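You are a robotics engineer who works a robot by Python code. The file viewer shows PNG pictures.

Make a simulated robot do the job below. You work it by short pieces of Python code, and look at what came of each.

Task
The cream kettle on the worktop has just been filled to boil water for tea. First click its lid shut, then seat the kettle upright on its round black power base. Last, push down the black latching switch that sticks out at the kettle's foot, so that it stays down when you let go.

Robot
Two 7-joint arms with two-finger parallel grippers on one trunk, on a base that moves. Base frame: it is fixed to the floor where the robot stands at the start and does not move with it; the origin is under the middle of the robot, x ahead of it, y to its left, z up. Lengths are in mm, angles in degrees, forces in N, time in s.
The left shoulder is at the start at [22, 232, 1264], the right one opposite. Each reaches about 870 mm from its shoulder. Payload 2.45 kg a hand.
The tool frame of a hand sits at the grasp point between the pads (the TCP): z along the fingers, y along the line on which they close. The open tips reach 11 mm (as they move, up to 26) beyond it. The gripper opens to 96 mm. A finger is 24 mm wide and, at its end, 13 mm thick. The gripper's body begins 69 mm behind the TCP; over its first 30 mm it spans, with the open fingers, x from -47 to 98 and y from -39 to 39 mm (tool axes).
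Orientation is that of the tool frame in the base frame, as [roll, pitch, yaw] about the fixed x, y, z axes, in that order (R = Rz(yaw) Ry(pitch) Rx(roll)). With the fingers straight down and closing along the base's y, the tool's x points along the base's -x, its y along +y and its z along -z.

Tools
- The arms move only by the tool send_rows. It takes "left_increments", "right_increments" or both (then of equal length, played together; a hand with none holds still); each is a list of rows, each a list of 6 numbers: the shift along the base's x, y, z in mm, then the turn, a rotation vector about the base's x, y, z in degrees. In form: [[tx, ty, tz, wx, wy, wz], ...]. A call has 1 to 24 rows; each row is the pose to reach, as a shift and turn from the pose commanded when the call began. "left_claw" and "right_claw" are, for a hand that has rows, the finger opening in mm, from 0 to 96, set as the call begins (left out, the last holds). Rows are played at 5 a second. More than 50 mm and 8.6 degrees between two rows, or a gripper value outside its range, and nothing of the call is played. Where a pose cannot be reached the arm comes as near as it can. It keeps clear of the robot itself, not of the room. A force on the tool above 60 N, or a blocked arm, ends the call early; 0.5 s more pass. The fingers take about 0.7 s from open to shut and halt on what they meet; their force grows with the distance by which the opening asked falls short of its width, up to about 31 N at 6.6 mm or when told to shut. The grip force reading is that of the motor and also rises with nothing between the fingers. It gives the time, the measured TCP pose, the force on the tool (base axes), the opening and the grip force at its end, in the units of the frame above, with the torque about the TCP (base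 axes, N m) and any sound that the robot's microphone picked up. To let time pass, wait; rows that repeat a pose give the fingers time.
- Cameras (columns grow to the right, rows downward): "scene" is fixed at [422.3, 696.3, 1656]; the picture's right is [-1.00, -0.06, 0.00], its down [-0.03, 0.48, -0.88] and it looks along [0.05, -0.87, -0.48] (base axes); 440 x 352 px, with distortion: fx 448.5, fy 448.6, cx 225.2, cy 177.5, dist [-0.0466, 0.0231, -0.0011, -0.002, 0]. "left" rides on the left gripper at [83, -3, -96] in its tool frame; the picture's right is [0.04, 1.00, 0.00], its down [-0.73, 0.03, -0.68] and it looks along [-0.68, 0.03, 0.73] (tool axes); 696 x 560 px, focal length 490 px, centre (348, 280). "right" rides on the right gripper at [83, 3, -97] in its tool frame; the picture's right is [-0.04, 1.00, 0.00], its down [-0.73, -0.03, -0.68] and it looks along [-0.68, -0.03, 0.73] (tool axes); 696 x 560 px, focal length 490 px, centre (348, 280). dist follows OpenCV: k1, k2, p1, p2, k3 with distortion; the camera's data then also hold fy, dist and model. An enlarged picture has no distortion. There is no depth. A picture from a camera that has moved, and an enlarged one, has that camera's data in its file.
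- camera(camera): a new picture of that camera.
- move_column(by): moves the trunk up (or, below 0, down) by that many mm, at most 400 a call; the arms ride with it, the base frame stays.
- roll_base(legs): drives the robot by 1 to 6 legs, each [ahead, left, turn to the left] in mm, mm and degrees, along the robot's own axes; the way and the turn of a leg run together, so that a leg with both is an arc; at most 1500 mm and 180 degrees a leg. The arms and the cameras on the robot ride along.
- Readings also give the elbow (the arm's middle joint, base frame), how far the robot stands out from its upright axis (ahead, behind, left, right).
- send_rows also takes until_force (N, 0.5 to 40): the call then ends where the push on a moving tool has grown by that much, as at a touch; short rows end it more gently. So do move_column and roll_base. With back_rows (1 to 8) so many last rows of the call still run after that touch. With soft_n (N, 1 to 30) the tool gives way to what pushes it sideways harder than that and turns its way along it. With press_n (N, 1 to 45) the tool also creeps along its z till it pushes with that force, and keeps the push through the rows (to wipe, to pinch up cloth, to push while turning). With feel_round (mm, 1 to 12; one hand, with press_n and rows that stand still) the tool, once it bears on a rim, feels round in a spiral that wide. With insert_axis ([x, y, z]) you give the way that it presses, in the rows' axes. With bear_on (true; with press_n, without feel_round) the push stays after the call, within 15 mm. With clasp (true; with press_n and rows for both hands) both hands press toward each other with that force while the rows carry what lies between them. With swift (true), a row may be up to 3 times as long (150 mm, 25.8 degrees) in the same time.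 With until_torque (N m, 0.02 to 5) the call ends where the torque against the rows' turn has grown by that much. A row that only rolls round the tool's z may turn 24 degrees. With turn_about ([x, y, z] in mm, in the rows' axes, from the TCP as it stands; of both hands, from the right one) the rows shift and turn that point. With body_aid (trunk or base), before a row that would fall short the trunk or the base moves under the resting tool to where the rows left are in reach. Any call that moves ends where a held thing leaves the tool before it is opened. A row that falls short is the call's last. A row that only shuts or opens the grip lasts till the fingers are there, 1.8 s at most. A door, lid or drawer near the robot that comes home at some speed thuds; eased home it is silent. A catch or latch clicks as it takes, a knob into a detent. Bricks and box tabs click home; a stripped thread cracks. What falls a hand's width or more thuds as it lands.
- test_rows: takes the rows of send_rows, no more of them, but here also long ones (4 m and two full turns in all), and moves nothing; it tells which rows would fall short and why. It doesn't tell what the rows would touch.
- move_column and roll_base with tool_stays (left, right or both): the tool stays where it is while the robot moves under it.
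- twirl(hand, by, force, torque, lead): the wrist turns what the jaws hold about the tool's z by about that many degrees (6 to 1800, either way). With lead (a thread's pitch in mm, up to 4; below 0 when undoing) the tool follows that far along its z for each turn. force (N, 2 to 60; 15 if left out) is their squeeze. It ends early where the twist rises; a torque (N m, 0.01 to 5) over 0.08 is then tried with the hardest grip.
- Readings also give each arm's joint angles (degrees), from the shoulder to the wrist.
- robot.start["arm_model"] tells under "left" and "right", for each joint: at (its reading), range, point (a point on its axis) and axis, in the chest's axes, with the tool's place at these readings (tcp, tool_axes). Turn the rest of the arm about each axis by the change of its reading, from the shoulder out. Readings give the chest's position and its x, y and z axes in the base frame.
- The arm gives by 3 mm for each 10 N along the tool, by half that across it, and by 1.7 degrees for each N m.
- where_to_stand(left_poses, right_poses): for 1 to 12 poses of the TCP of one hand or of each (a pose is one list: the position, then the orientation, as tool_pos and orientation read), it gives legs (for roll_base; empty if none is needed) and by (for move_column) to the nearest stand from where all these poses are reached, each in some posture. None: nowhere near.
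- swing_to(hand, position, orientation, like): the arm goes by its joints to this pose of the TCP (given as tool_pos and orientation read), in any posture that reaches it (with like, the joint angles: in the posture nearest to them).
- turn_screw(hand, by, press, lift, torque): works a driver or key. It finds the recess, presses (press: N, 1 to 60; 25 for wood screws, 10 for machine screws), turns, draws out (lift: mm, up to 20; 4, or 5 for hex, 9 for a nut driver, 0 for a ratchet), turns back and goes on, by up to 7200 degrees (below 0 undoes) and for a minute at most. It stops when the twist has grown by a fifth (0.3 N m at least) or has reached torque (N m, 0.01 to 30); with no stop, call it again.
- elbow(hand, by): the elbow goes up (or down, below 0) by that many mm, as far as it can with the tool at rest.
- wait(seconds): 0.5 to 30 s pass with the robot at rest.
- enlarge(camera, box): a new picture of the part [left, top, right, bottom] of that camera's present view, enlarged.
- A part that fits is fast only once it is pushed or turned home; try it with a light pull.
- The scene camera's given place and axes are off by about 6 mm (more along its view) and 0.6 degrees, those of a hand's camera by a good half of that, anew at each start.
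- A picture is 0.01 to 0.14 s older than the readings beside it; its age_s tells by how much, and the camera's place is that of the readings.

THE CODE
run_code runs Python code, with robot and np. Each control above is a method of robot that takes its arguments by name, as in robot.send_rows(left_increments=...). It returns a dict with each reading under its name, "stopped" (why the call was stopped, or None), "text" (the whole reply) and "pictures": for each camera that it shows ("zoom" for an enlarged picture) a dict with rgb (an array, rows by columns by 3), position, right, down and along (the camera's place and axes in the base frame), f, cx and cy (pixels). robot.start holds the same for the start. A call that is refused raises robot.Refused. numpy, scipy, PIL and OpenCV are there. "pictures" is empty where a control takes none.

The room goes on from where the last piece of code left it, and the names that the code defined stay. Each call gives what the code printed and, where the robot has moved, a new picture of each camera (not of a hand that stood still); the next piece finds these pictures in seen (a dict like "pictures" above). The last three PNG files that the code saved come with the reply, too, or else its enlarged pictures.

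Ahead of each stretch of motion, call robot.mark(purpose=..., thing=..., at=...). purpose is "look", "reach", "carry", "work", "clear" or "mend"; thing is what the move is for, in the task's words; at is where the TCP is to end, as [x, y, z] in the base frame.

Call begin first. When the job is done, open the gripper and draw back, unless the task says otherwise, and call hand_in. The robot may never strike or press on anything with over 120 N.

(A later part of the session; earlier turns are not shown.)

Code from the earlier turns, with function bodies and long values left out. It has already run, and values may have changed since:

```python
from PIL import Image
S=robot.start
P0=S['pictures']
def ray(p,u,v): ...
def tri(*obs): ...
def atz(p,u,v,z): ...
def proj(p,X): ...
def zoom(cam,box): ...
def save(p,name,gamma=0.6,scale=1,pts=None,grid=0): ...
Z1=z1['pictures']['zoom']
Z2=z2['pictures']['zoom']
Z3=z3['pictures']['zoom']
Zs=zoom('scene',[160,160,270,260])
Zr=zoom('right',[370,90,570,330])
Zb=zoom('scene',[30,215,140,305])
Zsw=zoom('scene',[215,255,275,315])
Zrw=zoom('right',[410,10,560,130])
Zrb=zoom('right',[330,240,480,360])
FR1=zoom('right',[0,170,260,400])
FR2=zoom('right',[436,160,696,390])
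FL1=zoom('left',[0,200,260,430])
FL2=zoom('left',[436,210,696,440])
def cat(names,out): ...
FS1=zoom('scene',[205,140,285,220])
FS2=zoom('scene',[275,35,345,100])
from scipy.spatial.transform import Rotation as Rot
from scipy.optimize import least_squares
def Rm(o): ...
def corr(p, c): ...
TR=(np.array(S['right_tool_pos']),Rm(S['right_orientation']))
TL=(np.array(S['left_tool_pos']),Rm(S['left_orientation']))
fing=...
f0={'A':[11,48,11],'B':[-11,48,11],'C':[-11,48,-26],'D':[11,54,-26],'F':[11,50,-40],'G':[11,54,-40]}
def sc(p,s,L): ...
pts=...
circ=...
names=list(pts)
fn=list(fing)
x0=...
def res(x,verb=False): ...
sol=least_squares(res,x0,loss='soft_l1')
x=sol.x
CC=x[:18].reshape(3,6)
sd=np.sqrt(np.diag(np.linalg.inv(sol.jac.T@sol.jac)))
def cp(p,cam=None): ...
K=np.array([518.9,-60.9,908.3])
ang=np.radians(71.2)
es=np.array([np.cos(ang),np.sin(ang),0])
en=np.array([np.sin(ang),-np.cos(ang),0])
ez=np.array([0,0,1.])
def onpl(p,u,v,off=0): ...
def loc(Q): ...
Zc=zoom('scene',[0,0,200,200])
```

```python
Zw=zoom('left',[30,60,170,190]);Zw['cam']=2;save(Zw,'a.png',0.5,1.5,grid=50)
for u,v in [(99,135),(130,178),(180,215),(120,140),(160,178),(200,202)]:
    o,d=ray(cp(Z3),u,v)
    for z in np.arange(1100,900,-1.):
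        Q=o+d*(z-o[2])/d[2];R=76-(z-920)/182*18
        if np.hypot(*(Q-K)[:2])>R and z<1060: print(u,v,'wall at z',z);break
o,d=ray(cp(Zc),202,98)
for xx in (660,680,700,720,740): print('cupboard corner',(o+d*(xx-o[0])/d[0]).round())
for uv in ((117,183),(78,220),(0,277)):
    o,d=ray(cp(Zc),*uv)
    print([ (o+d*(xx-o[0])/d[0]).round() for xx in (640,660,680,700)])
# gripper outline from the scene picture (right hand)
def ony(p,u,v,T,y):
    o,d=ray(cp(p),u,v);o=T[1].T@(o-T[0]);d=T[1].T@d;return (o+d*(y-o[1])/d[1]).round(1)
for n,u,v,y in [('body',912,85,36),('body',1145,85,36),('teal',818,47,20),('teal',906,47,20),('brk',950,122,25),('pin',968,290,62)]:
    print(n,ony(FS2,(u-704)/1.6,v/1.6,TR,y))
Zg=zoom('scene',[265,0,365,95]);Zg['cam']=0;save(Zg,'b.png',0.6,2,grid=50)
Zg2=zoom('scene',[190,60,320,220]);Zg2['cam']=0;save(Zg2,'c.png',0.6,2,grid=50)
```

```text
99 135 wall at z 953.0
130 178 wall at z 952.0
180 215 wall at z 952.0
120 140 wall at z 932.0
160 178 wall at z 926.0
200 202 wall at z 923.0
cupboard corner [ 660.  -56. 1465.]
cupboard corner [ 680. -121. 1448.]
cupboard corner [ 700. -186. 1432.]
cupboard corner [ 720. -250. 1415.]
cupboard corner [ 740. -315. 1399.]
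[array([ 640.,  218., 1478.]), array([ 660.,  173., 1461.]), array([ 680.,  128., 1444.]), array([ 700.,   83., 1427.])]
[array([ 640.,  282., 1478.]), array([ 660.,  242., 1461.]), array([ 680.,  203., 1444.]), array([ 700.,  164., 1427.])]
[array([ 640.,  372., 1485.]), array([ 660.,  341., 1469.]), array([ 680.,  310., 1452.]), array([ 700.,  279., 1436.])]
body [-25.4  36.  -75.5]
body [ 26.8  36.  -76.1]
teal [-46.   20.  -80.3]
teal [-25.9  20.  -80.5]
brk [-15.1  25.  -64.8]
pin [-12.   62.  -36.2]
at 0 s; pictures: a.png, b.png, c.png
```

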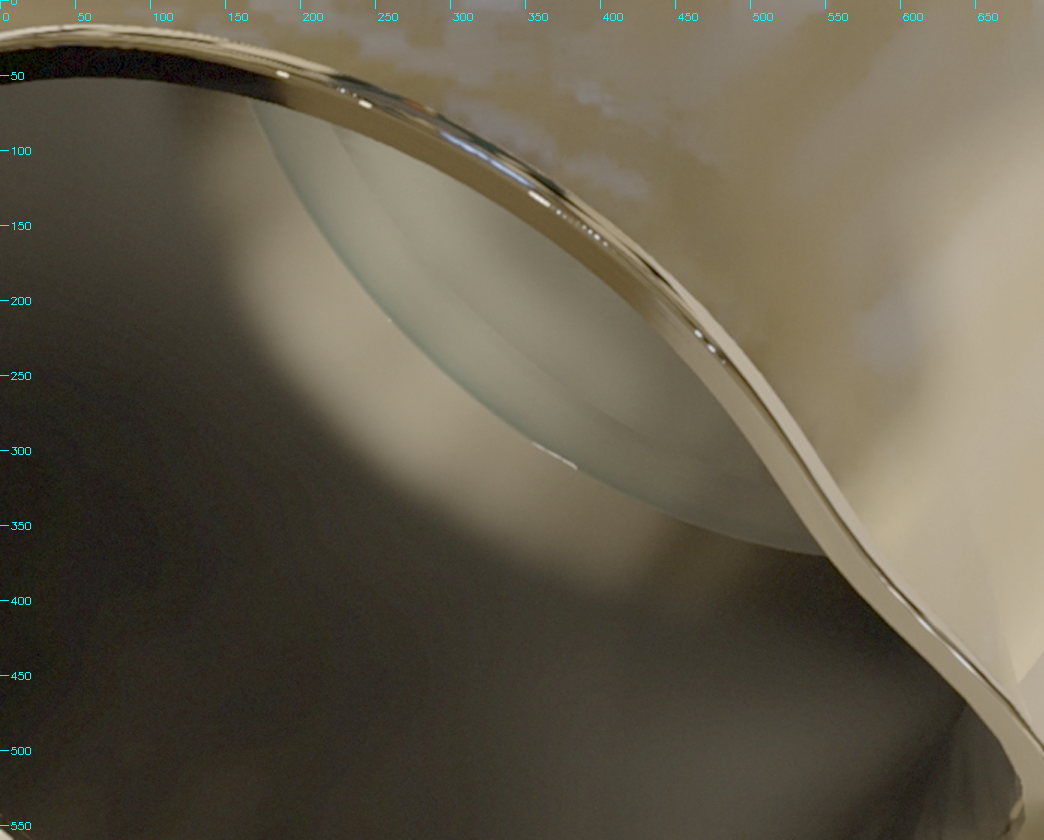

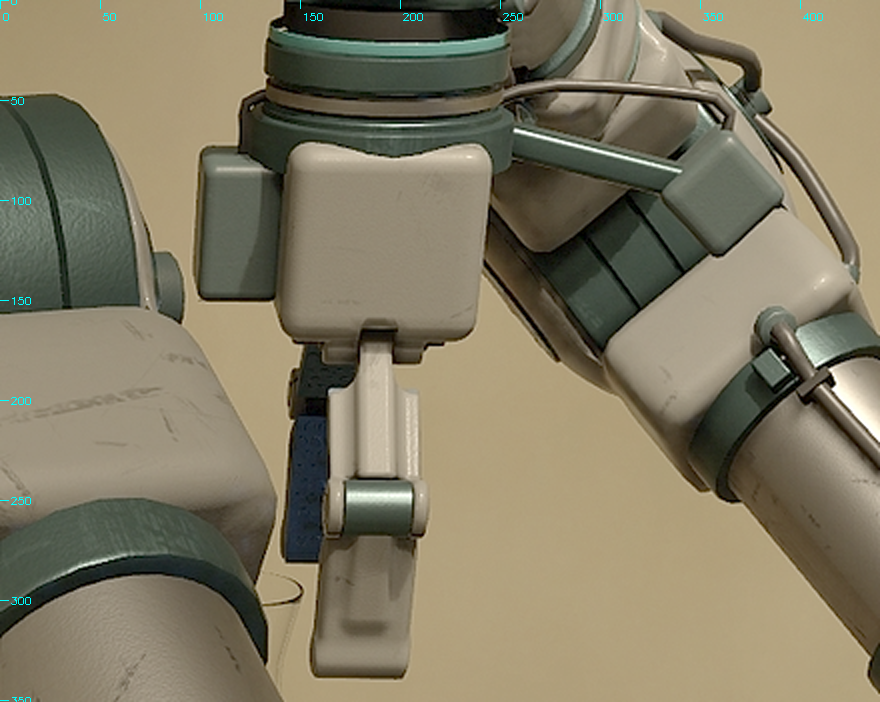

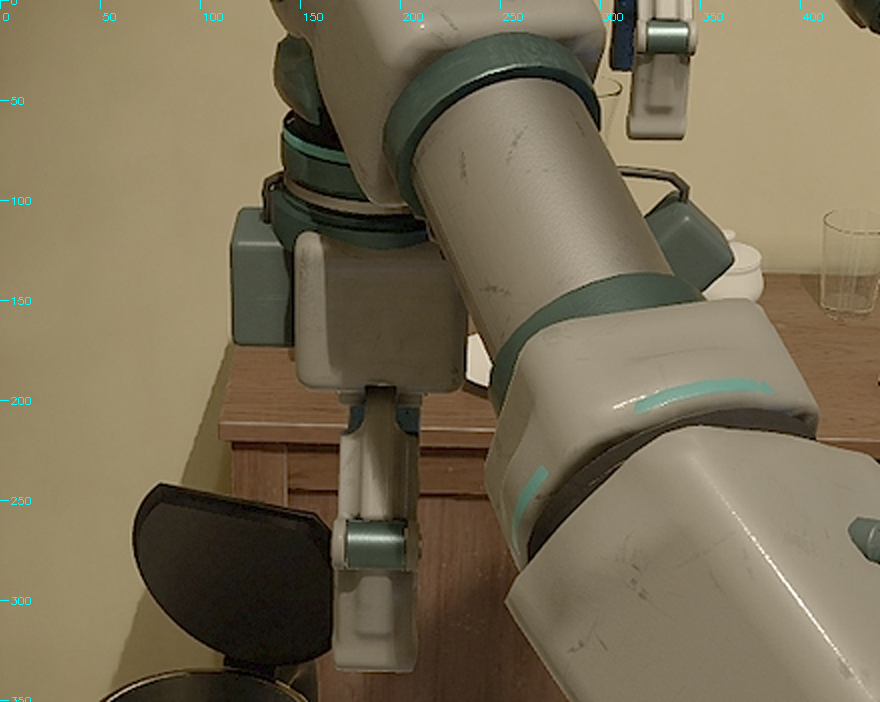

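```python
from scipy.spatial.transform import Slerp
def Rt(az,phi):
    a=np.radians(az);p=np.radians(phi);h=np.array([np.cos(a),np.sin(a),0])
    z=h*np.cos(p)-ez*np.sin(p);xx=h*np.sin(p)+ez*np.cos(p)
    return np.stack([xx,np.cross(z,xx),z],1)
def W(s,n,z): return np.array([K[0],K[1],0])+s*es+n*en+z*ez
cmd=[np.array(S['right_tool_pos'],float),Rm(S['right_orientation'])]
def rows_of(poses,base=None):
    b=base or cmd
    return [[float(a) for a in np.concatenate([p-b[0],np.degrees(Rot.from_matrix(R@b[1].T).as_rotvec())])] for p,R in poses]
def line(a,b,n,ease=True):
    sl=Slerp([0,1],Rot.from_matrix([a[1],b[1]]));t=np.arange(1,n+1)/n
    if ease and n>3:
        m=(np.arange(n)+.5)/n;v=np.minimum(1,np.minimum(m,1-m)/0.22+.15);t=np.cumsum(v)/v.sum();t[-1]=1
    return [(a[0]+(b[0]-a[0])*k,sl(min(k,1)).as_matrix()) for k in t]
pre=(W(-134,0,1208),Rt(71.2,60))
B=np.array([819.8,-142,921.5])
def hd(a): return np.array([np.cos(np.radians(a)),np.sin(np.radians(a)),0])
for az,phi in ((71.2,60),(55,60),(45,60),(35,60),(45,55),(45,50)):
    ps=line(cmd,pre,4,False)+[(W(-50,0,1200),Rt(71.2,60)),(W(0,0,1160),Rt(71.2,60)),(W(-110,0,1150),Rt(71.2,phi)),(W(-86,0,1080),Rt(71.2,phi)),(W(-86,0,1130),Rt(71.2,phi)),
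      (B-86*hd(az)+[0,0,210],Rt(az,phi)),(B-86*hd(az)+[0,0,172],Rt(az,phi)),(B-125*hd(az)+[0,0,240],Rt(az,phi)),(B-150*hd(az-60)+[0,0,150],Rt(10,phi)),(B-115*hd(az-60)+[0,0,45],Rt(10,phi))]
    print(az,phi,robot.test_rows(right_increments=rows_of(ps))['text'])
```

```text
71.2 60 right hand would fall short: row 10, 11, 12, 13 (row 10: the arm is stretched; short by 79.0 mm and 0.0 degrees; another posture of the arm reaches the last pose; with body_aid the robot looks for a place from which the rows are in reach)
55 60 right hand would fall short: row 10, 11, 12 (row 10: the arm is stretched; short by 32.0 mm and 2.0 degrees; another posture of the arm reaches the last pose; with body_aid the robot looks for a place from which the rows are in reach)
45 60 every row is in reach
35 60 every row is in reach
45 55 every row is in reach
45 50 every row is in reach
at 0 s; pictures: scene
```

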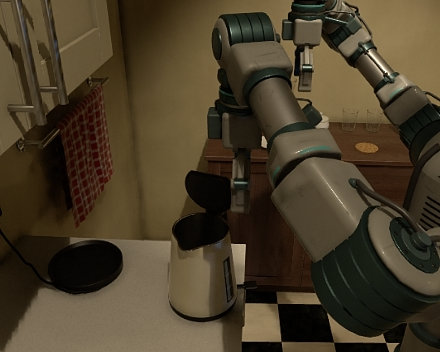

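```python
last=None
def show(r):
    print('t',r['time_s'],'stopped',r['stopped'])
    for k in r:
        if k.startswith('right_') or 'sound' in k or 'heard' in k: print('  ',k,r[k])
    extra=[l for l in r['text'].split('\n') if not l.startswith(('left_','right_','time_s','trunk','robot x','stands','chest'))]
    print('  ',extra)
def meas(r): return [np.array(r['right_tool_pos'],float),Rm(r['right_orientation'])]
def go(poses,claw=None,**kw):
    global cmd,last
    if claw is not None: kw['right_claw']=claw
    r=robot.send_rows(right_increments=rows_of(poses),**kw);last=r
    cmd=[poses[-1][0].copy(),poses[-1][1].copy()] if not r['stopped'] else meas(r)
    show(r);print('   loc',loc(r['right_tool_pos']),'err',(np.array(r['right_tool_pos'])-poses[-1][0]).round(1))
    return r
via=(W(-158,-12,1250),Rt(71.2,60))
robot.mark(purpose='reach',thing='kettle lid',at=[float(a) for a in W(-110,0,1206)])
r=go(line(cmd,via,18))
V1=r['pictures']['right'] if 'right' in r['pictures'] else robot.camera(camera='right')['pictures']['right']
V1['cam']=1;save(V1,'a.png',0.55,1.6,grid=50)
```

```text
t 4.7 stopped None
   right_tool_pos [454.3, -203.3, 1250.4]
   right_orientation [-179.7, -30.0, 71.3]
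   right_force [0.0, -0.4, 0.2]
   right_ft_torque [-0.01, 0.0, -0.01]
   right_finger_gap 95.8
   right_grasp_force 0.1
   right_joint angles [128.2, 59.2, -108.3, 108.4, -55.4, 70.5, -25.1]
   right_elbow [185.6, -513.5, 1377.2]
   ["right joints allow a turn about the tool's z of: [210.0, -150.0]"]
   loc [-155.6  -15.3 1250.4] err [-2.3  3.3  0.4]
at 5 s; pictures: scene, right, a.png
```

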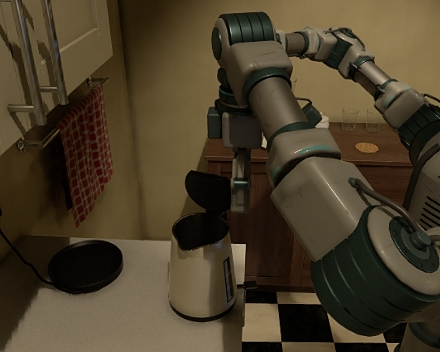

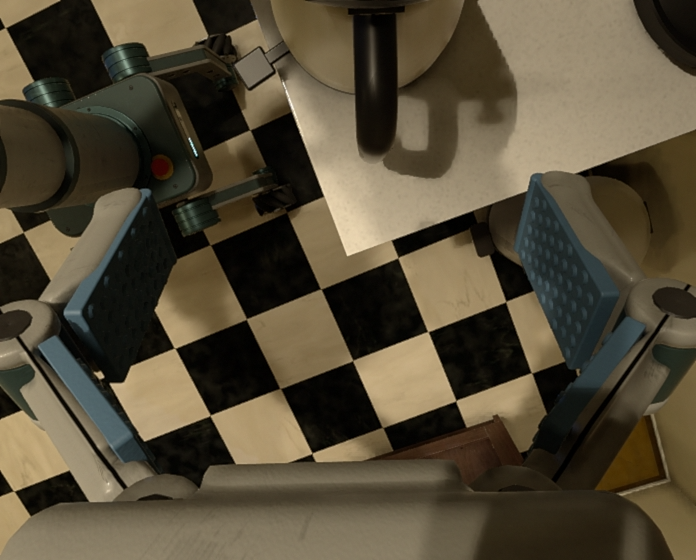

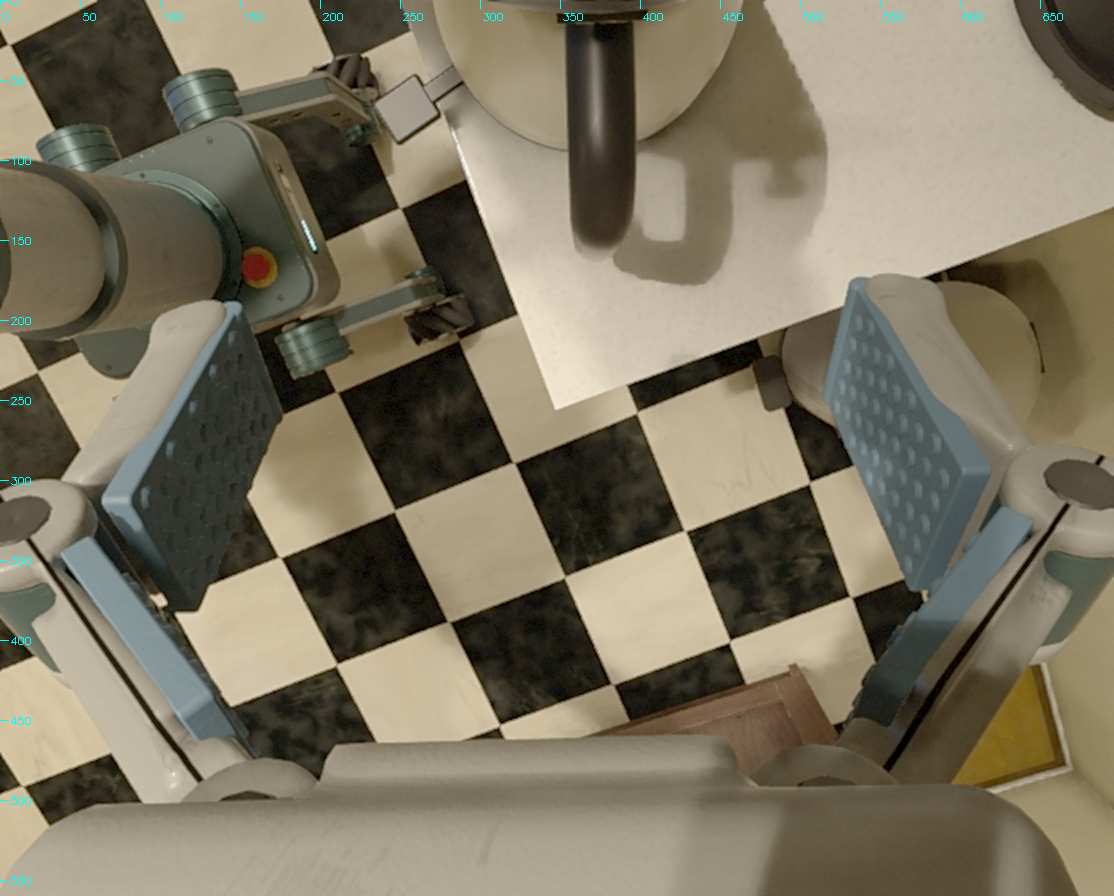

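```python
rr=robot.camera(camera='right');print(rr.get('right_tool_pos'),rr['pictures']['right']['position'],V1['position'])
V1z=zoom('right',[220,0,480,260]);V1z['cam']=1
th=np.radians(np.arange(0,360,5))
def circle(c,R,z): return np.stack([c[0]+R*np.cos(th),c[1]+R*np.sin(th),z+0*th],1)
HL=[(-60,1085),(-72,1087),(-84.6,1089),(-104.5,1088),(-118.7,1073),(-122.5,1048),(-125,1000),(-125,971)]
model=[circle(K,77.8,908.3),np.array([W(s,n,z) for s,z in HL for n in(-11.5,0,11.5)]),np.array([[409.3,-82.2,931],[422.8,-263.2,908],W(-63.3,15,1107),W(-63.3,-15,1107)]),circle(B,90.5,928)]
save(V1z,'a.png',0.5,1.6,model,50);save(cp(V1z),'a.png',0.5,1.6,model,50)
V1b=zoom('right',[576,0,696,100]);V1b['cam']=1;save(cp(V1b),'b.png',0.5,1.2,[circle(B,90.5,928.2),circle(B,90.9,908.3),circle(B,79.7,921.5)],50)
```

```text
None [ 467.  -182.5 1375.9] [ 467.  -182.5 1375.9]
at 5 s; pictures: a.png, b.png
```

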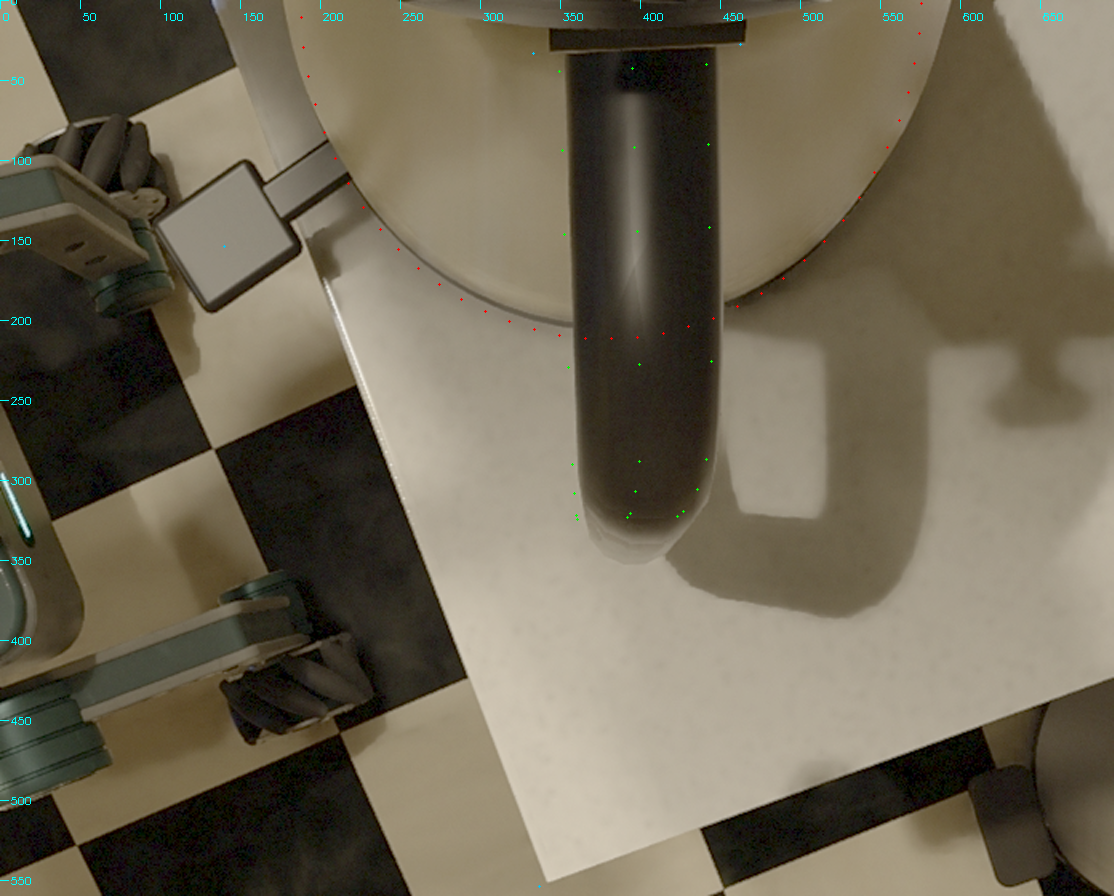

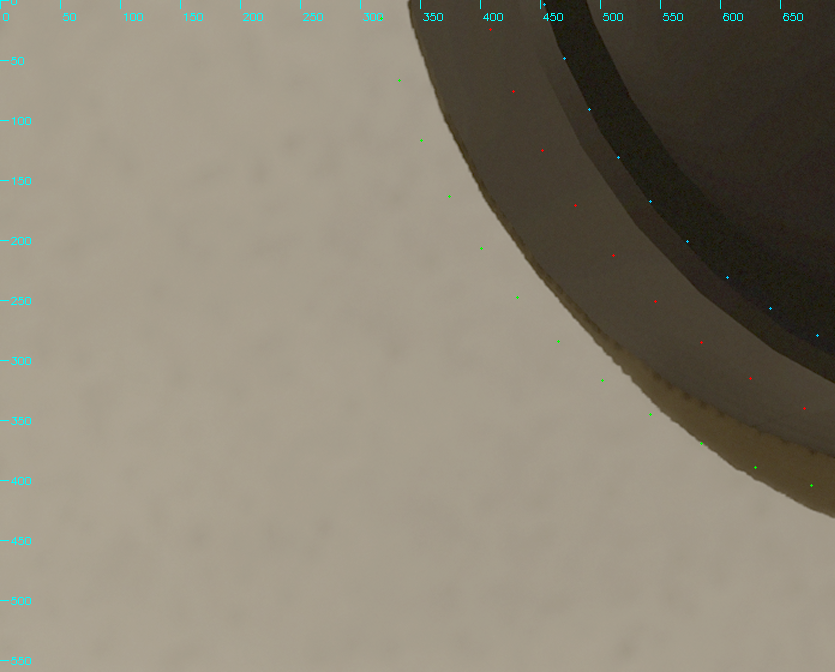

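```python
pts['corner']+=sc(V1z,1.6,[(548,882)]);pts['sw']+=sc(V1z,1.6,[(227,235)]);pts['h1']+=sc(V1z,1.6,[(745,31)])
circ['foot']+=sc(V1z,1.6,[(400,255),(470,302),(540,324),(760,289),(820,250)])
circ['bbot']+=sc(V1b,1.2,[(411,0),(490,200),(620,352),(820,453)])
circ['btop']=circ['btop'][:-1]+sc(V1b,1.2,[(542,70),(637,226),(700,292),(830,381)])
def solve():
    global x,CC,sol
    sol=least_squares(res,x,loss='soft_l1');x=sol.x;CC=x[:18].reshape(3,6);print(CC.round(2),sol.cost)
    sd=np.sqrt(np.diag(np.linalg.inv(sol.jac.T@sol.jac)))
    print([(n,round(float(a),1),round(float(b),1)) for n,a,b in zip('zt,kx,ky,rf,zr,rr,bx,by,rb,zb,ri,zi,rbb'.split(','),x[18:31],sd[18:31])])
    for n,a in zip(names+fn[:2],x[31:].reshape(-1,3)): print(n,a.round(1))
solve()
K=np.array([x[19],x[20],x[18]])
for u,v in [(641,70),(646,250),(648,420)]:
    Q=atz(cp(V1z),u/1.6,v/1.6,1088);print(Q,np.degrees(np.arctan2(*(K-Q)[[1,0]])))
print('dia',np.linalg.norm(atz(cp(V1z),570/1.6,250/1.6,1088)-atz(cp(V1z),722/1.6,250/1.6,1088)))
Q=atz(cp(V1z),647/1.6,340/1.6,1088);ang=np.arctan2(*(K-Q)[[1,0]]);AZ=np.degrees(ang)
es=np.array([np.cos(ang),np.sin(ang),0]);en=np.array([np.sin(ang),-np.cos(ang),0])
for p,u,v in sc(Zr,1.5,[(495,368),(450,361),(400,352),(330,332),(275,290),(255,240),(235,160),(228,115),(492,592),(502,594),(565,603)]): print(onpl(p,u,v))
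print('hinge',onpl(Zr,307,302,15),onpl(Zr,339,241,-15),loc(tri((cp(Zr),339,241),(cp(V1z),550/1.6,40/1.6),(cp(Zs),228,188))[0]))
for n,a in zip(names,x[31:].reshape(-1,3)): print(n,loc(a))
```

```text
[[-1.5   0.6  -7.3  -0.47  0.02  0.2 ]
 [ 1.06  4.15  1.35 -0.38 -0.03  0.33]
 [-2.42 -6.62  0.56 -0.08  0.01  0.2 ]] 33.19477001176001
[('zt', 909.7, 2.3), ('kx', 520.2, 0.6), ('ky', -61.1, 0.6), ('rf', 77.9, 0.5), ('zr', 1102.8, 1.2), ('rr', 60.3, 0.4), ('bx', 821.4, 1.8), ('by', -141.7, 0.9), ('rb', 90.6, 0.4), ('zb', 930.3, 2.2), ('ri', 79.7, 0.7), ('zi', 923.6, 2.4), ('rbb', 90.5, 0.8)]
corner [ 425.  -264.   906.9]
sw [410.9 -81.9 932. ]
spout [ 545.6   14.7 1104.1]
lidc [ 542.6 -118.2 1211.3]
h1 [ 513.9 -124.9 1106.6]
towel [ 975.1 -451.2  805.7]
tile [1038.6   32.2  916. ]
A [11.9 49.  10.1]
B [-12.1  48.4   9.5]
[ 500.2 -120.  1088. ] 71.25748926262122
[ 491.9 -144.8 1088. ] 71.32805728851086
[ 483.4 -169.1 1088. ] 71.19090734693897
dia 24.123432591569546
(array([ -55.5,   -0. , 1084.9]), 487)
(array([ -69.2,    0. , 1087.3]), 480)
(array([ -84.1,   -0. , 1089.2]), 473)
(array([-104.,   -0., 1088.]), 468)
(array([-118.3,   -0. , 1073.3]), 477)
(array([-122. ,   -0. , 1048.3]), 498)
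(array([-124.8,   -0. , 1001.9]), 538)
(array([-125.,    0.,  972.]), 565)
(array([ -75.4,   -0. , 1184.8]), 401)
(array([ -72.9,    0. , 1184.7]), 402)
(array([ -56.6,    0. , 1182.7]), 410)
hinge (array([ -62.7,   15. , 1107. ]), 473) (array([ -63. ,  -15. , 1107.2]), 459) [ -61.7  -13.4 1104.7]
corner [-222.7  -25.   906.9]
sw [-54.7 -96.9 932. ]
spout [  80.    -0.3 1104.1]
lidc [ -46.8   39.6 1211.3]
h1 [ -62.4   14.5 1106.6]
towel [-223.3  556.1  805.7]
tile [254.8 461.  916. ]
at 5 s; pictures: none, as the robot has not moved
```

```python
cmd=meas(last)
RL=Rt(AZ,60)
def lidtcp(al,off=0):
    a=np.radians(al);u=np.array([np.cos(a),np.sin(a)]);n=np.array([-np.sin(a),np.cos(a)])
    Pk=np.array([-62.5,1106.5])+75.7*u+(23.7+off)*n
    xc=11*np.clip((al-30)/22,-1,1)
    return (W(Pk[0],0,Pk[1])-xc*RL[:,0]-25.5*RL[:,2],RL)
go(line(cmd,lidtcp(82,8),7),claw=0)
V2=last['pictures']['right'];V2['cam']=1
print(loc(tri((cp(Zr),328,394.5),(cp(V2),*proj(cp(V2),W(-75.4,0,1184.8))[0]))[0]),proj(cp(V2),W(-75.4,0,1184.8)))
save(cp(V2),'a.png',0.5,1.6,[np.array([W(-75.4,0,1184.8),W(-56.6,0,1182.7)])],50)
```

```text
t 6.6 stopped None
   right_tool_pos [488.2, -164.1, 1203.4]
   right_orientation [179.9, -29.7, 71.3]
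   right_force [0.8, -0.7, -0.3]
   right_ft_torque [0.0, 0.0, -0.02]
   right_finger_gap 0.3
   right_grasp_force 22.9
   right_joint angles [121.6, 52.3, -109.6, 106.4, -59.9, 62.3, -23.1]
   right_elbow [226.1, -486.9, 1375.6]
   ["right joints allow a turn about the tool's z of: [210.0, -150.0]"]
   loc [-107.8    2.8 1203.4] err [ 1.9 -2.9  0.9]
Traceback (most recent call last):
  File "code12", line 10, in <module>
    V2=last['pictures']['right'];V2['cam']=1
       ~~~~~~~~~~~~~~~~^^^^^^^^^
KeyError: 'right'
at 7 s; pictures: scene, right
```

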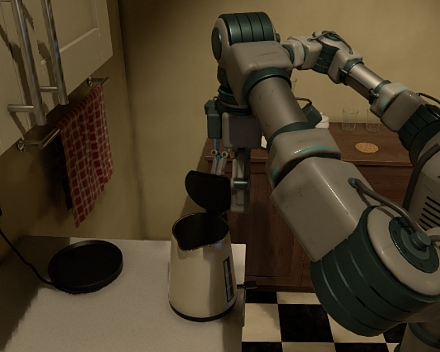

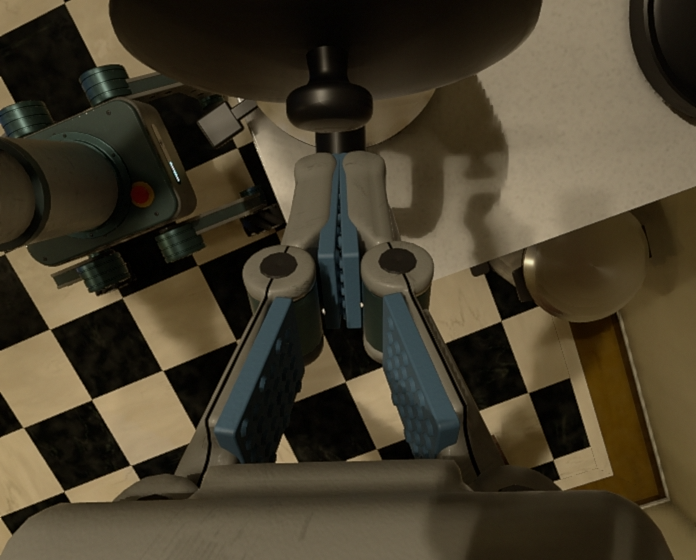

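```python
m=meas(r)
cmd=[cmd[0]+(via[0]-m[0]), cmd[1]@m[1].T@via[1]]
V2=seen['right'];V2['cam']=1
print('knob',loc(tri((cp(Zr),340,395),(cp(V2),329,105))[0]),tri((cp(Zr),340,395),(cp(V2),329,105))[1])
V2b=zoom('right',[556,0,696,130]);V2b['cam']=1
robot.mark(purpose='work',thing='kettle lid',at=[float(a) for a in lidtcp(0)[0]])
r2=go([lidtcp(a) for a in np.linspace(82,14,18)],until_force=4)
```

```text
knob [ -71.    -0.1 1183.8] [0.2, 0.2]
t 12.2 stopped None
   right_tool_pos [518.0, -61.3, 1174.5]
   right_orientation [-179.9, -29.9, 71.2]
   right_force [-0.4, 0.2, 0.0]
   right_ft_torque [0.0, -0.01, 0.0]
   right_finger_gap 0.3
   right_grasp_force 22.8
   right_joint angles [116.7, 36.2, -109.7, 99.4, -62.3, 54.2, -15.8]
   right_elbow [289.7, -413.8, 1383.0]
   heard click
   ["right joints allow a turn about the tool's z of: [220.0, -160.0]", 'heard: click']
   loc [  -0.8   -2.  1174.5] err [-2.   0.4  0.6]
at 12 s; pictures: scene, right, 036_zoom.png
```

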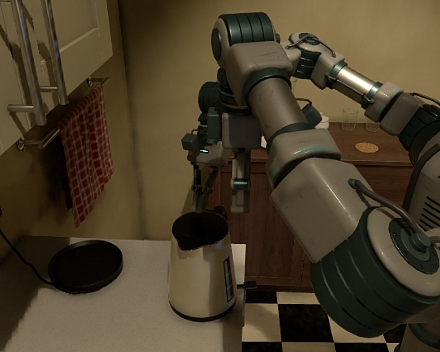

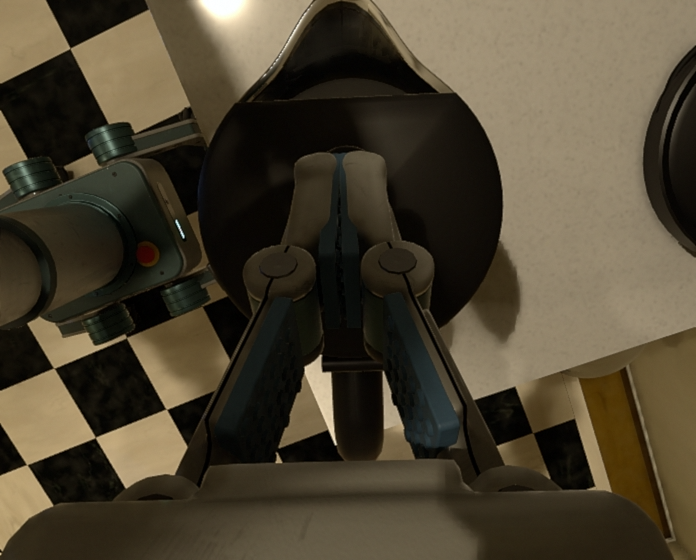

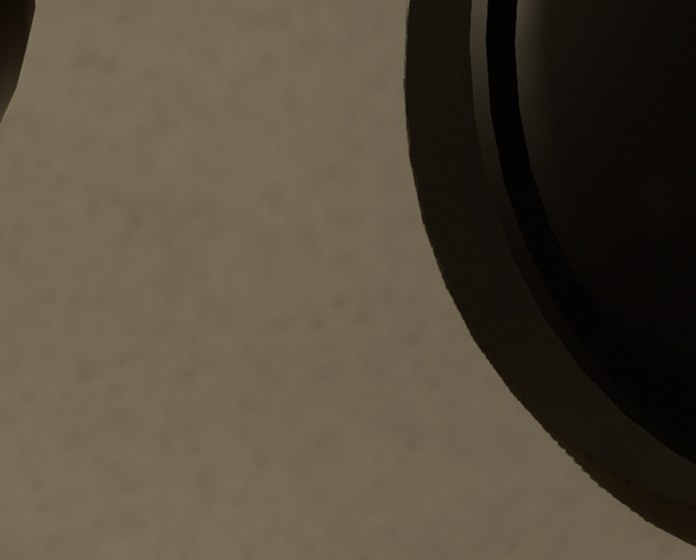

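```python
V3=seen['right'];V3['cam']=1
Zs2=zoom('scene',[165,195,240,255]);Zs2['cam']=0;save(cp(Zs2),'a.png',0.42,2.4,[np.array([W(43,40,1106.5),W(43,-40,1106.5),W(13,0,1130)])],50)
V3z=zoom('right',[190,0,510,200]);V3z['cam']=1;save(cp(V3z),'b.png',0.45,1.5,[np.array([W(43,40,1106.5),W(43,-40,1106.5),W(13,0,1130)]),circle(K,60.3,1103)],50)
V3b=zoom('right',[600,40,696,260]);V3b['cam']=1;B=np.array([x[24],x[25],x[29]]);save(cp(V3b),'c.png',0.45,1.5,[circle(B,90.6,930.3),circle(B,90.5,909.7)],50)
```

```text
at 12 s; pictures: a.png, b.png, c.png
```

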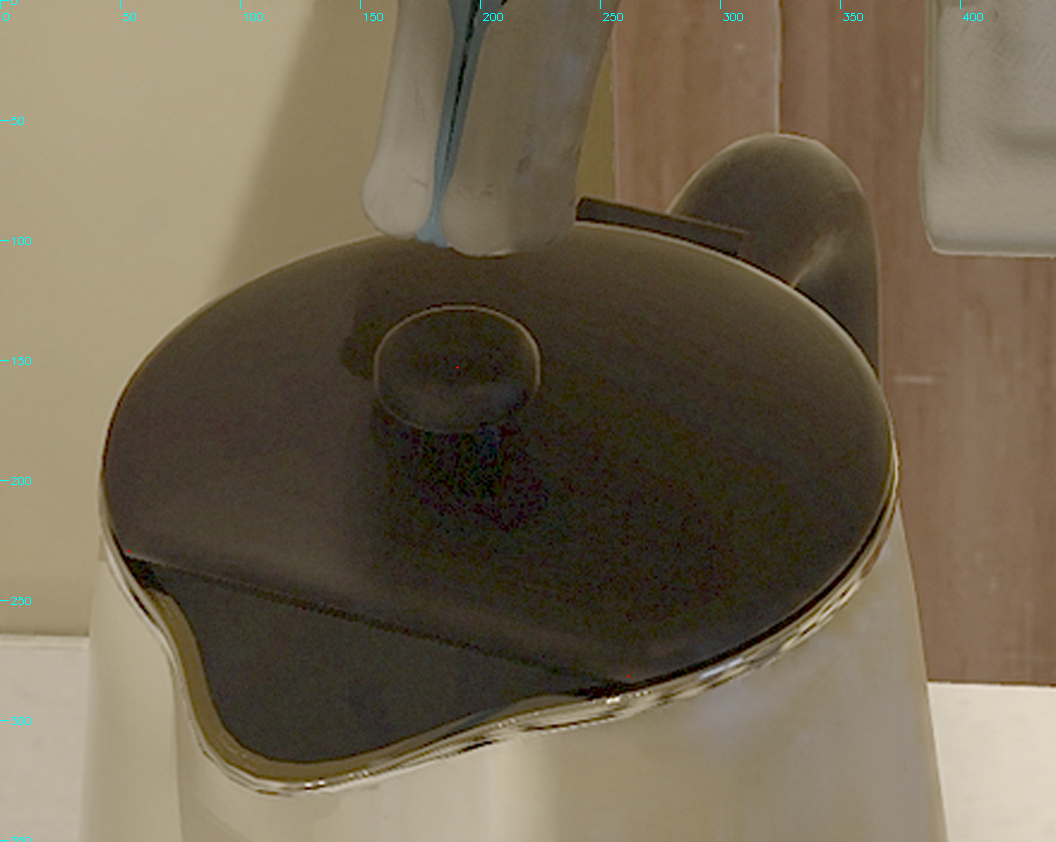

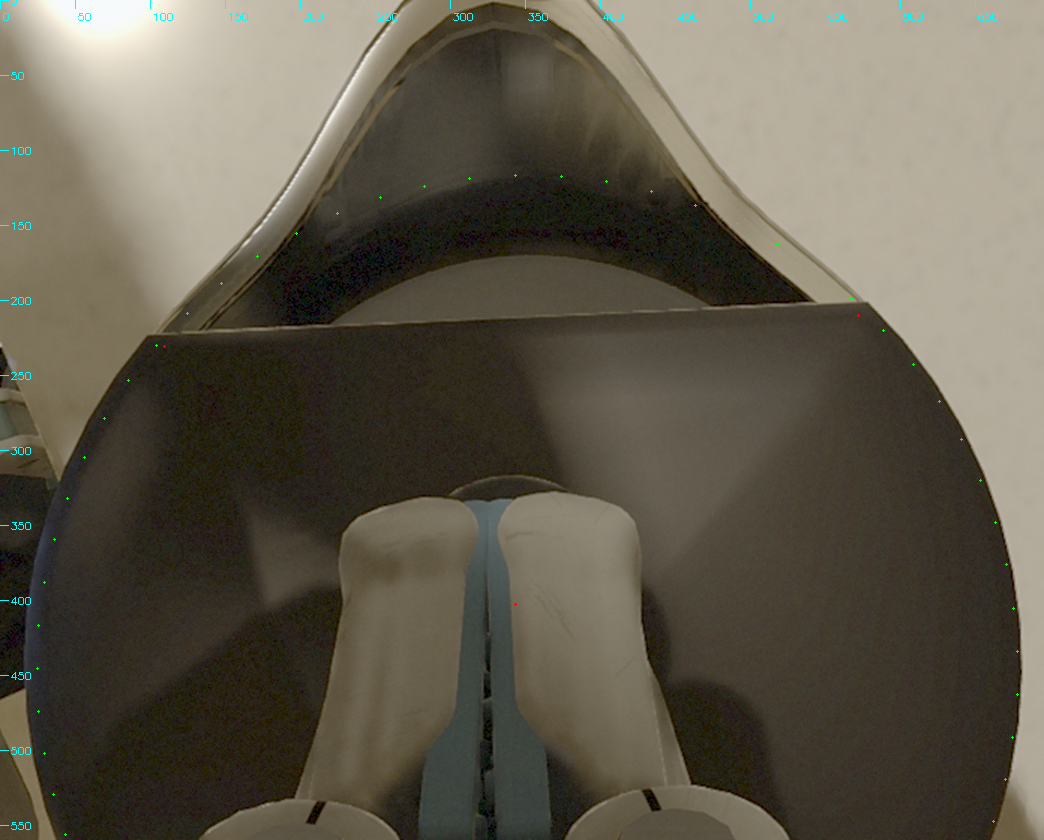

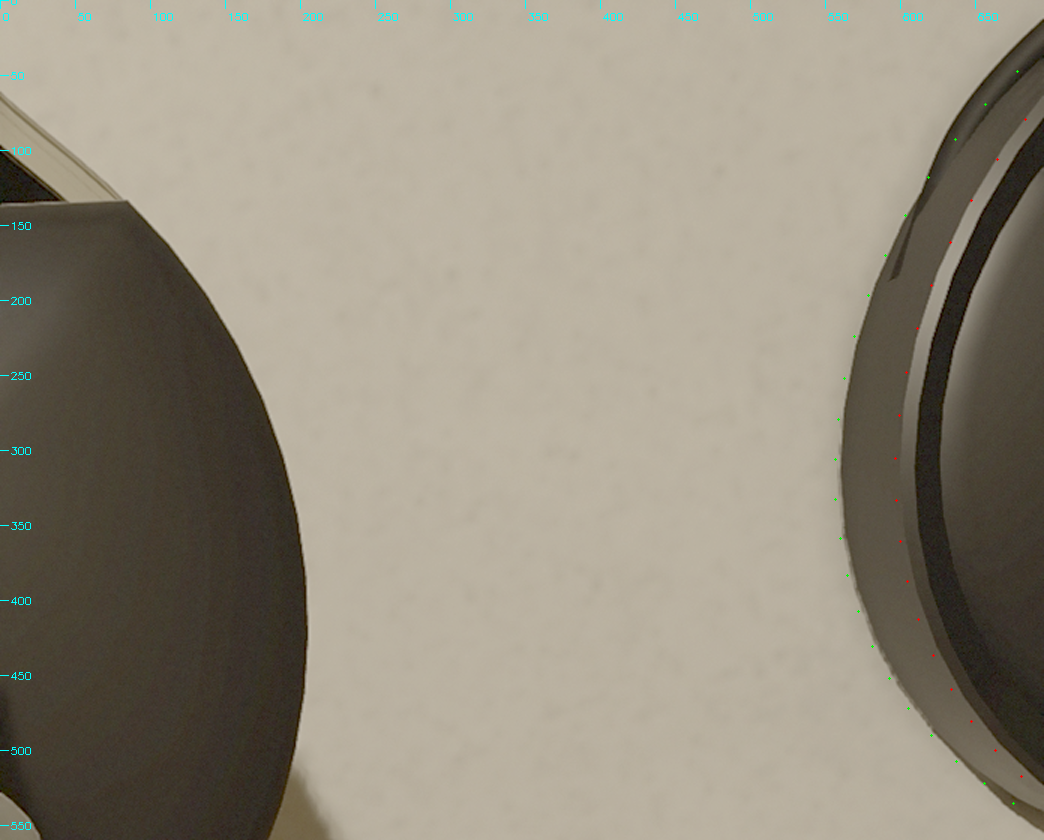

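```python
p0=lidtcp(0)[0]-2*es
r3=go([(p0+[0,0,10]-3*es,RL),(p0+[0,0,6],RL)]+[(p0+[0,0,d],RL) for d in np.arange(4,-9,-1.5)],until_force=9)
Zs3=zoom('scene',[165,195,240,255]);Zs3['cam']=0;save(cp(Zs3),'a.png',0.42,2.4,[np.array([W(43,40,1106.5),W(43,-40,1106.5),W(13,0,1130)])],50)
```

```text
t 14.3 stopped stopped in row 7 (right hand): the force on the tool changed by as much as was asked; the commanded pose now lies on the row's line, as far along as the tool got
   right_tool_pos [522.2, -52.3, 1163.4]
   right_orientation [-180.0, -30.0, 71.2]
   right_force [0.2, -0.7, 2.6]
   right_ft_torque [0.0, -0.01, -0.03]
   right_finger_gap 0.3
   right_grasp_force 24.7
   right_joint angles [116.3, 34.6, -111.2, 98.8, -62.3, 52.1, -15.7]
   right_elbow [294.9, -405.0, 1381.6]
   ["right joints allow a turn about the tool's z of: [220.0, -160.0]", "stopped in row 7 (right hand): the force on the tool changed by as much as was asked; the commanded pose now lies on the row's line, as far along as the tool got"]
   loc [   9.    -0.9 1163.4] err [-0.5  1.3 13.6]
at 14 s; pictures: scene, right, a.png
```

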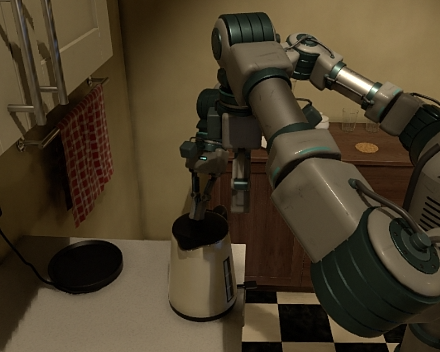

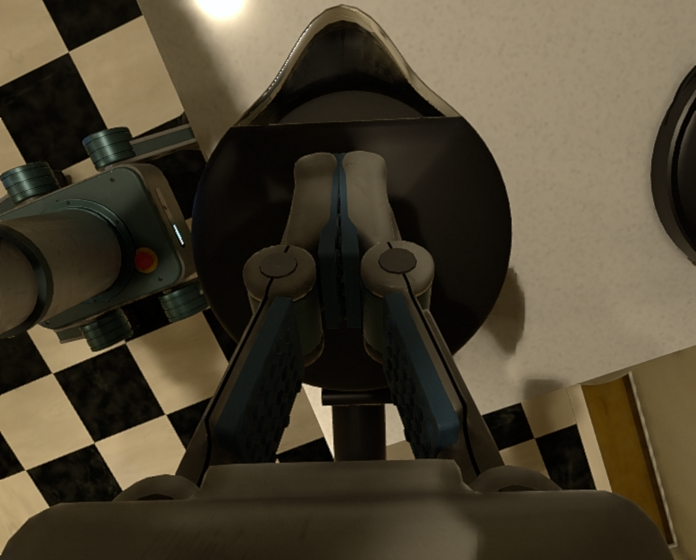

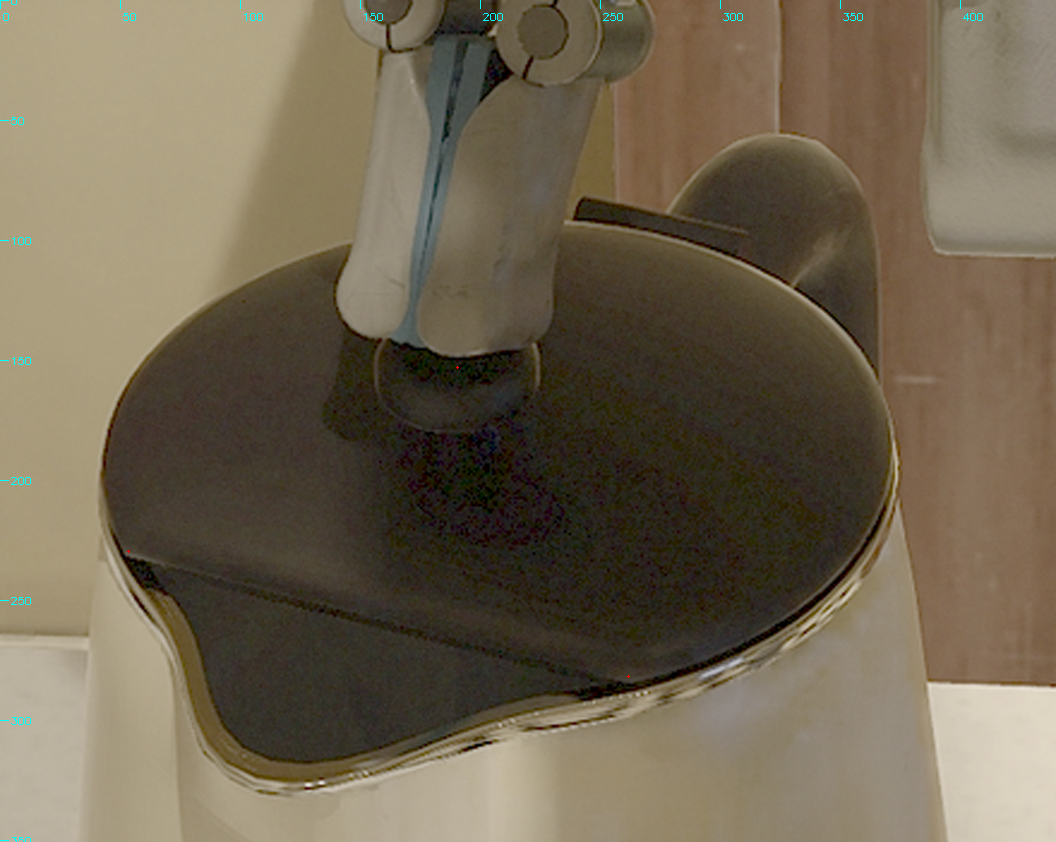

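```python
from scipy.interpolate import PchipInterpolator,CubicSpline
for u,v in [(945,840),(930,685),(905,530),(80,840),(88,636)]:
    o,d=ray(cp(Zs3),u/2.4,v/2.4);t=((K-o)[:2]@d[:2])/(d[:2]@d[:2]);Q=o+t*d;print('wall r',np.hypot(*(Q-K)[:2]).round(1),'z',Q[2].round())
cmd=[np.array([p0[0],p0[1],1163.0]),RL]
def spline(wps,n,ramp=0.22,floor=.15):
    P=np.array([w[0] for w in wps]);Rs=Rot.from_matrix([w[1] for w in wps])
    d=np.maximum(np.linalg.norm(np.diff(P,axis=0),axis=1),3*np.degrees((Rs[1:]*Rs[:-1].inv()).magnitude()))
    s=np.r_[0,np.cumsum(d)];f=PchipInterpolator(s,P);sl=Slerp(s,Rs)
    m=(np.arange(n)+.5)/n;v=np.minimum(1,np.minimum(m,1-m)/ramp+floor);t=np.minimum(np.cumsum(v)/v.sum(),1)*s[-1]
    return [(f(k),sl(k).as_matrix()) for k in t]
G=W(-86,0.5,1082)
robot.mark(purpose='reach',thing='kettle handle',at=[float(a) for a in G])
path=spline([cmd,(W(-8,0,1174),RL),(W(-55,0,1166),RL),(W(-90,0.5,1135),RL),(W(-92,0.5,1105),RL),(G,RL)],13)
r4=go(path+[path[-1]],claw=42)
V4=zoom('right',[200,60,480,300]);V4['cam']=1
save(cp(V4),'a.png',0.5,1.5,[circle(K,63.5,1066),np.array([W(s,n,z) for s,z in HL for n in(-12,0,12)]),circle(K,77.9,909.7)],50)
```

```text
wall r 67.3 z 1033.0
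wall r 64.9 z 1063.0
wall r 61.0 z 1092.0
wall r 66.6 z 1041.0
wall r 62.9 z 1079.0
t 17.3 stopped None
   right_tool_pos [493.0, -142.2, 1081.8]
   right_orientation [-179.8, -30.0, 71.3]
   right_force [0.3, 0.6, 0.3]
   right_ft_torque [-0.06, -0.02, 0.04]
   right_finger_gap 41.8
   right_grasp_force 0.1
   right_joint angles [111.0, 49.7, -116.3, 109.1, -70.1, 47.6, -21.2]
   right_elbow [253.5, -476.3, 1335.7]
   ["right joints allow a turn about the tool's z of: [210.0, -150.0]"]
   loc [ -85.5    0.3 1081.8] err [-0.   0.5 -0.2]
at 17 s; pictures: scene, right, a.png
```

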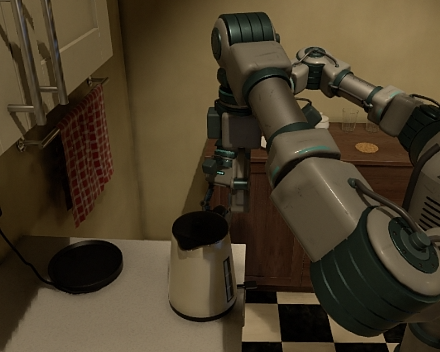

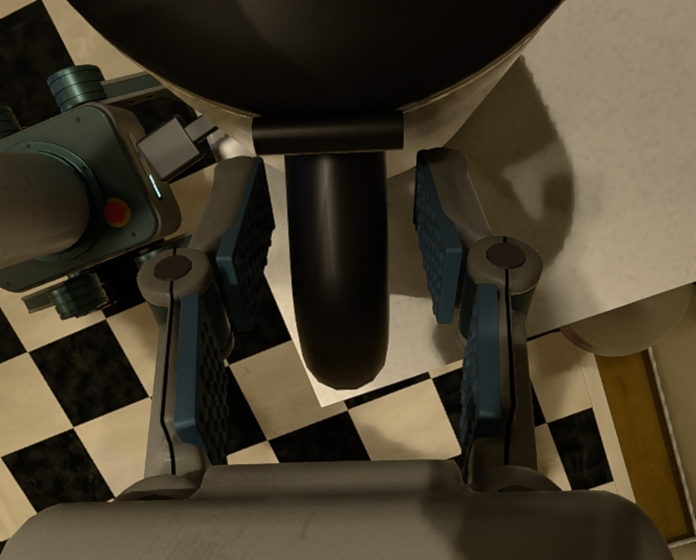

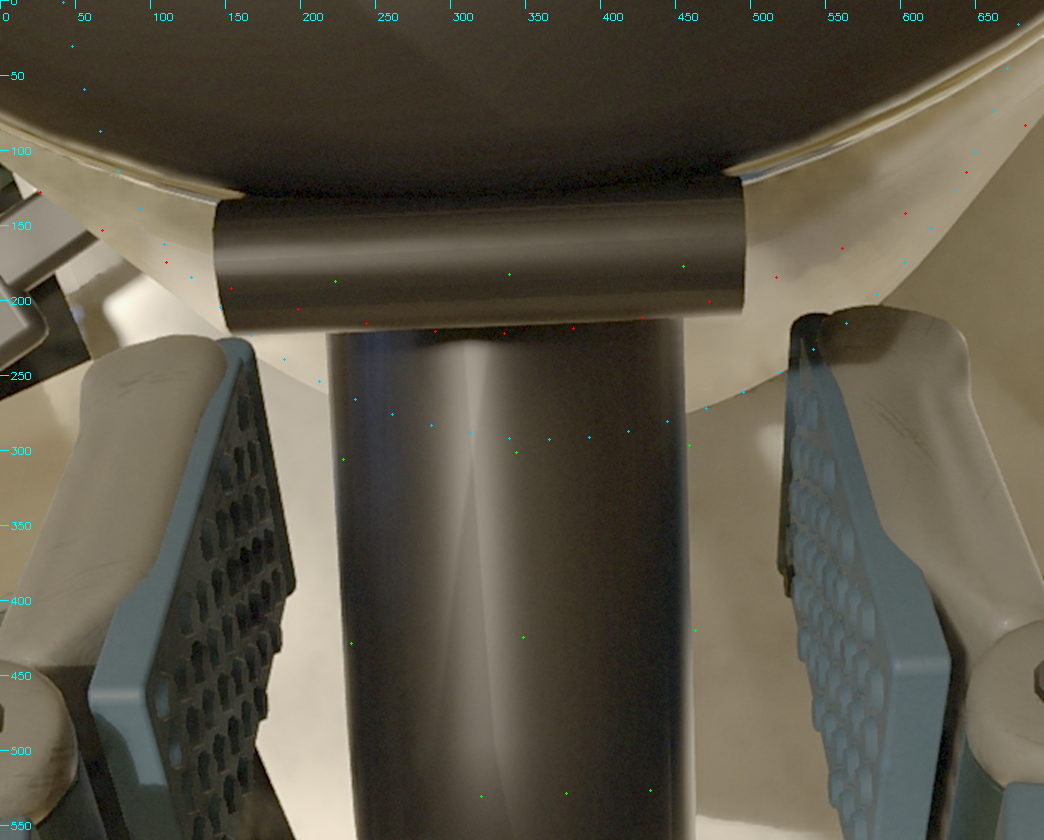

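```python
G2=G+0.4*es-0.6*en
r5=go([(G2,RL)]*4,claw=0)
V5=robot.camera(camera='right')['pictures']['right'];V5['cam']=1
V5z=zoom('right',[100,0,580,380]);V5z['cam']=1
save(cp(V5z),'a.png',0.5,1.5,None,50)
Sk0=zoom('scene',[140,190,280,330]);Sk0['cam']=0
```

```text
t 19.3 stopped None
   right_tool_pos [492.3, -141.9, 1082.6]
   right_orientation [-179.8, -30.0, 71.1]
   right_force [-0.3, -2.0, 0.4]
   right_mean force [0.41, -1.71, 0.26]
   right_ft_torque [0.13, -0.1, 0.06]
   right_finger_gap 22.6
   right_grasp_force 31.3
   right_joint angles [111.1, 49.4, -116.3, 109.3, -70.3, 47.5, -20.6]
   right_elbow [253.0, -474.5, 1336.7]
   ["right joints allow a turn about the tool's z of: [210.0, -150.0]"]
   loc [ -85.4   -0.5 1082.6] err [-0.3  0.3  0.6]
at 19 s; pictures: scene, right, a.png
```

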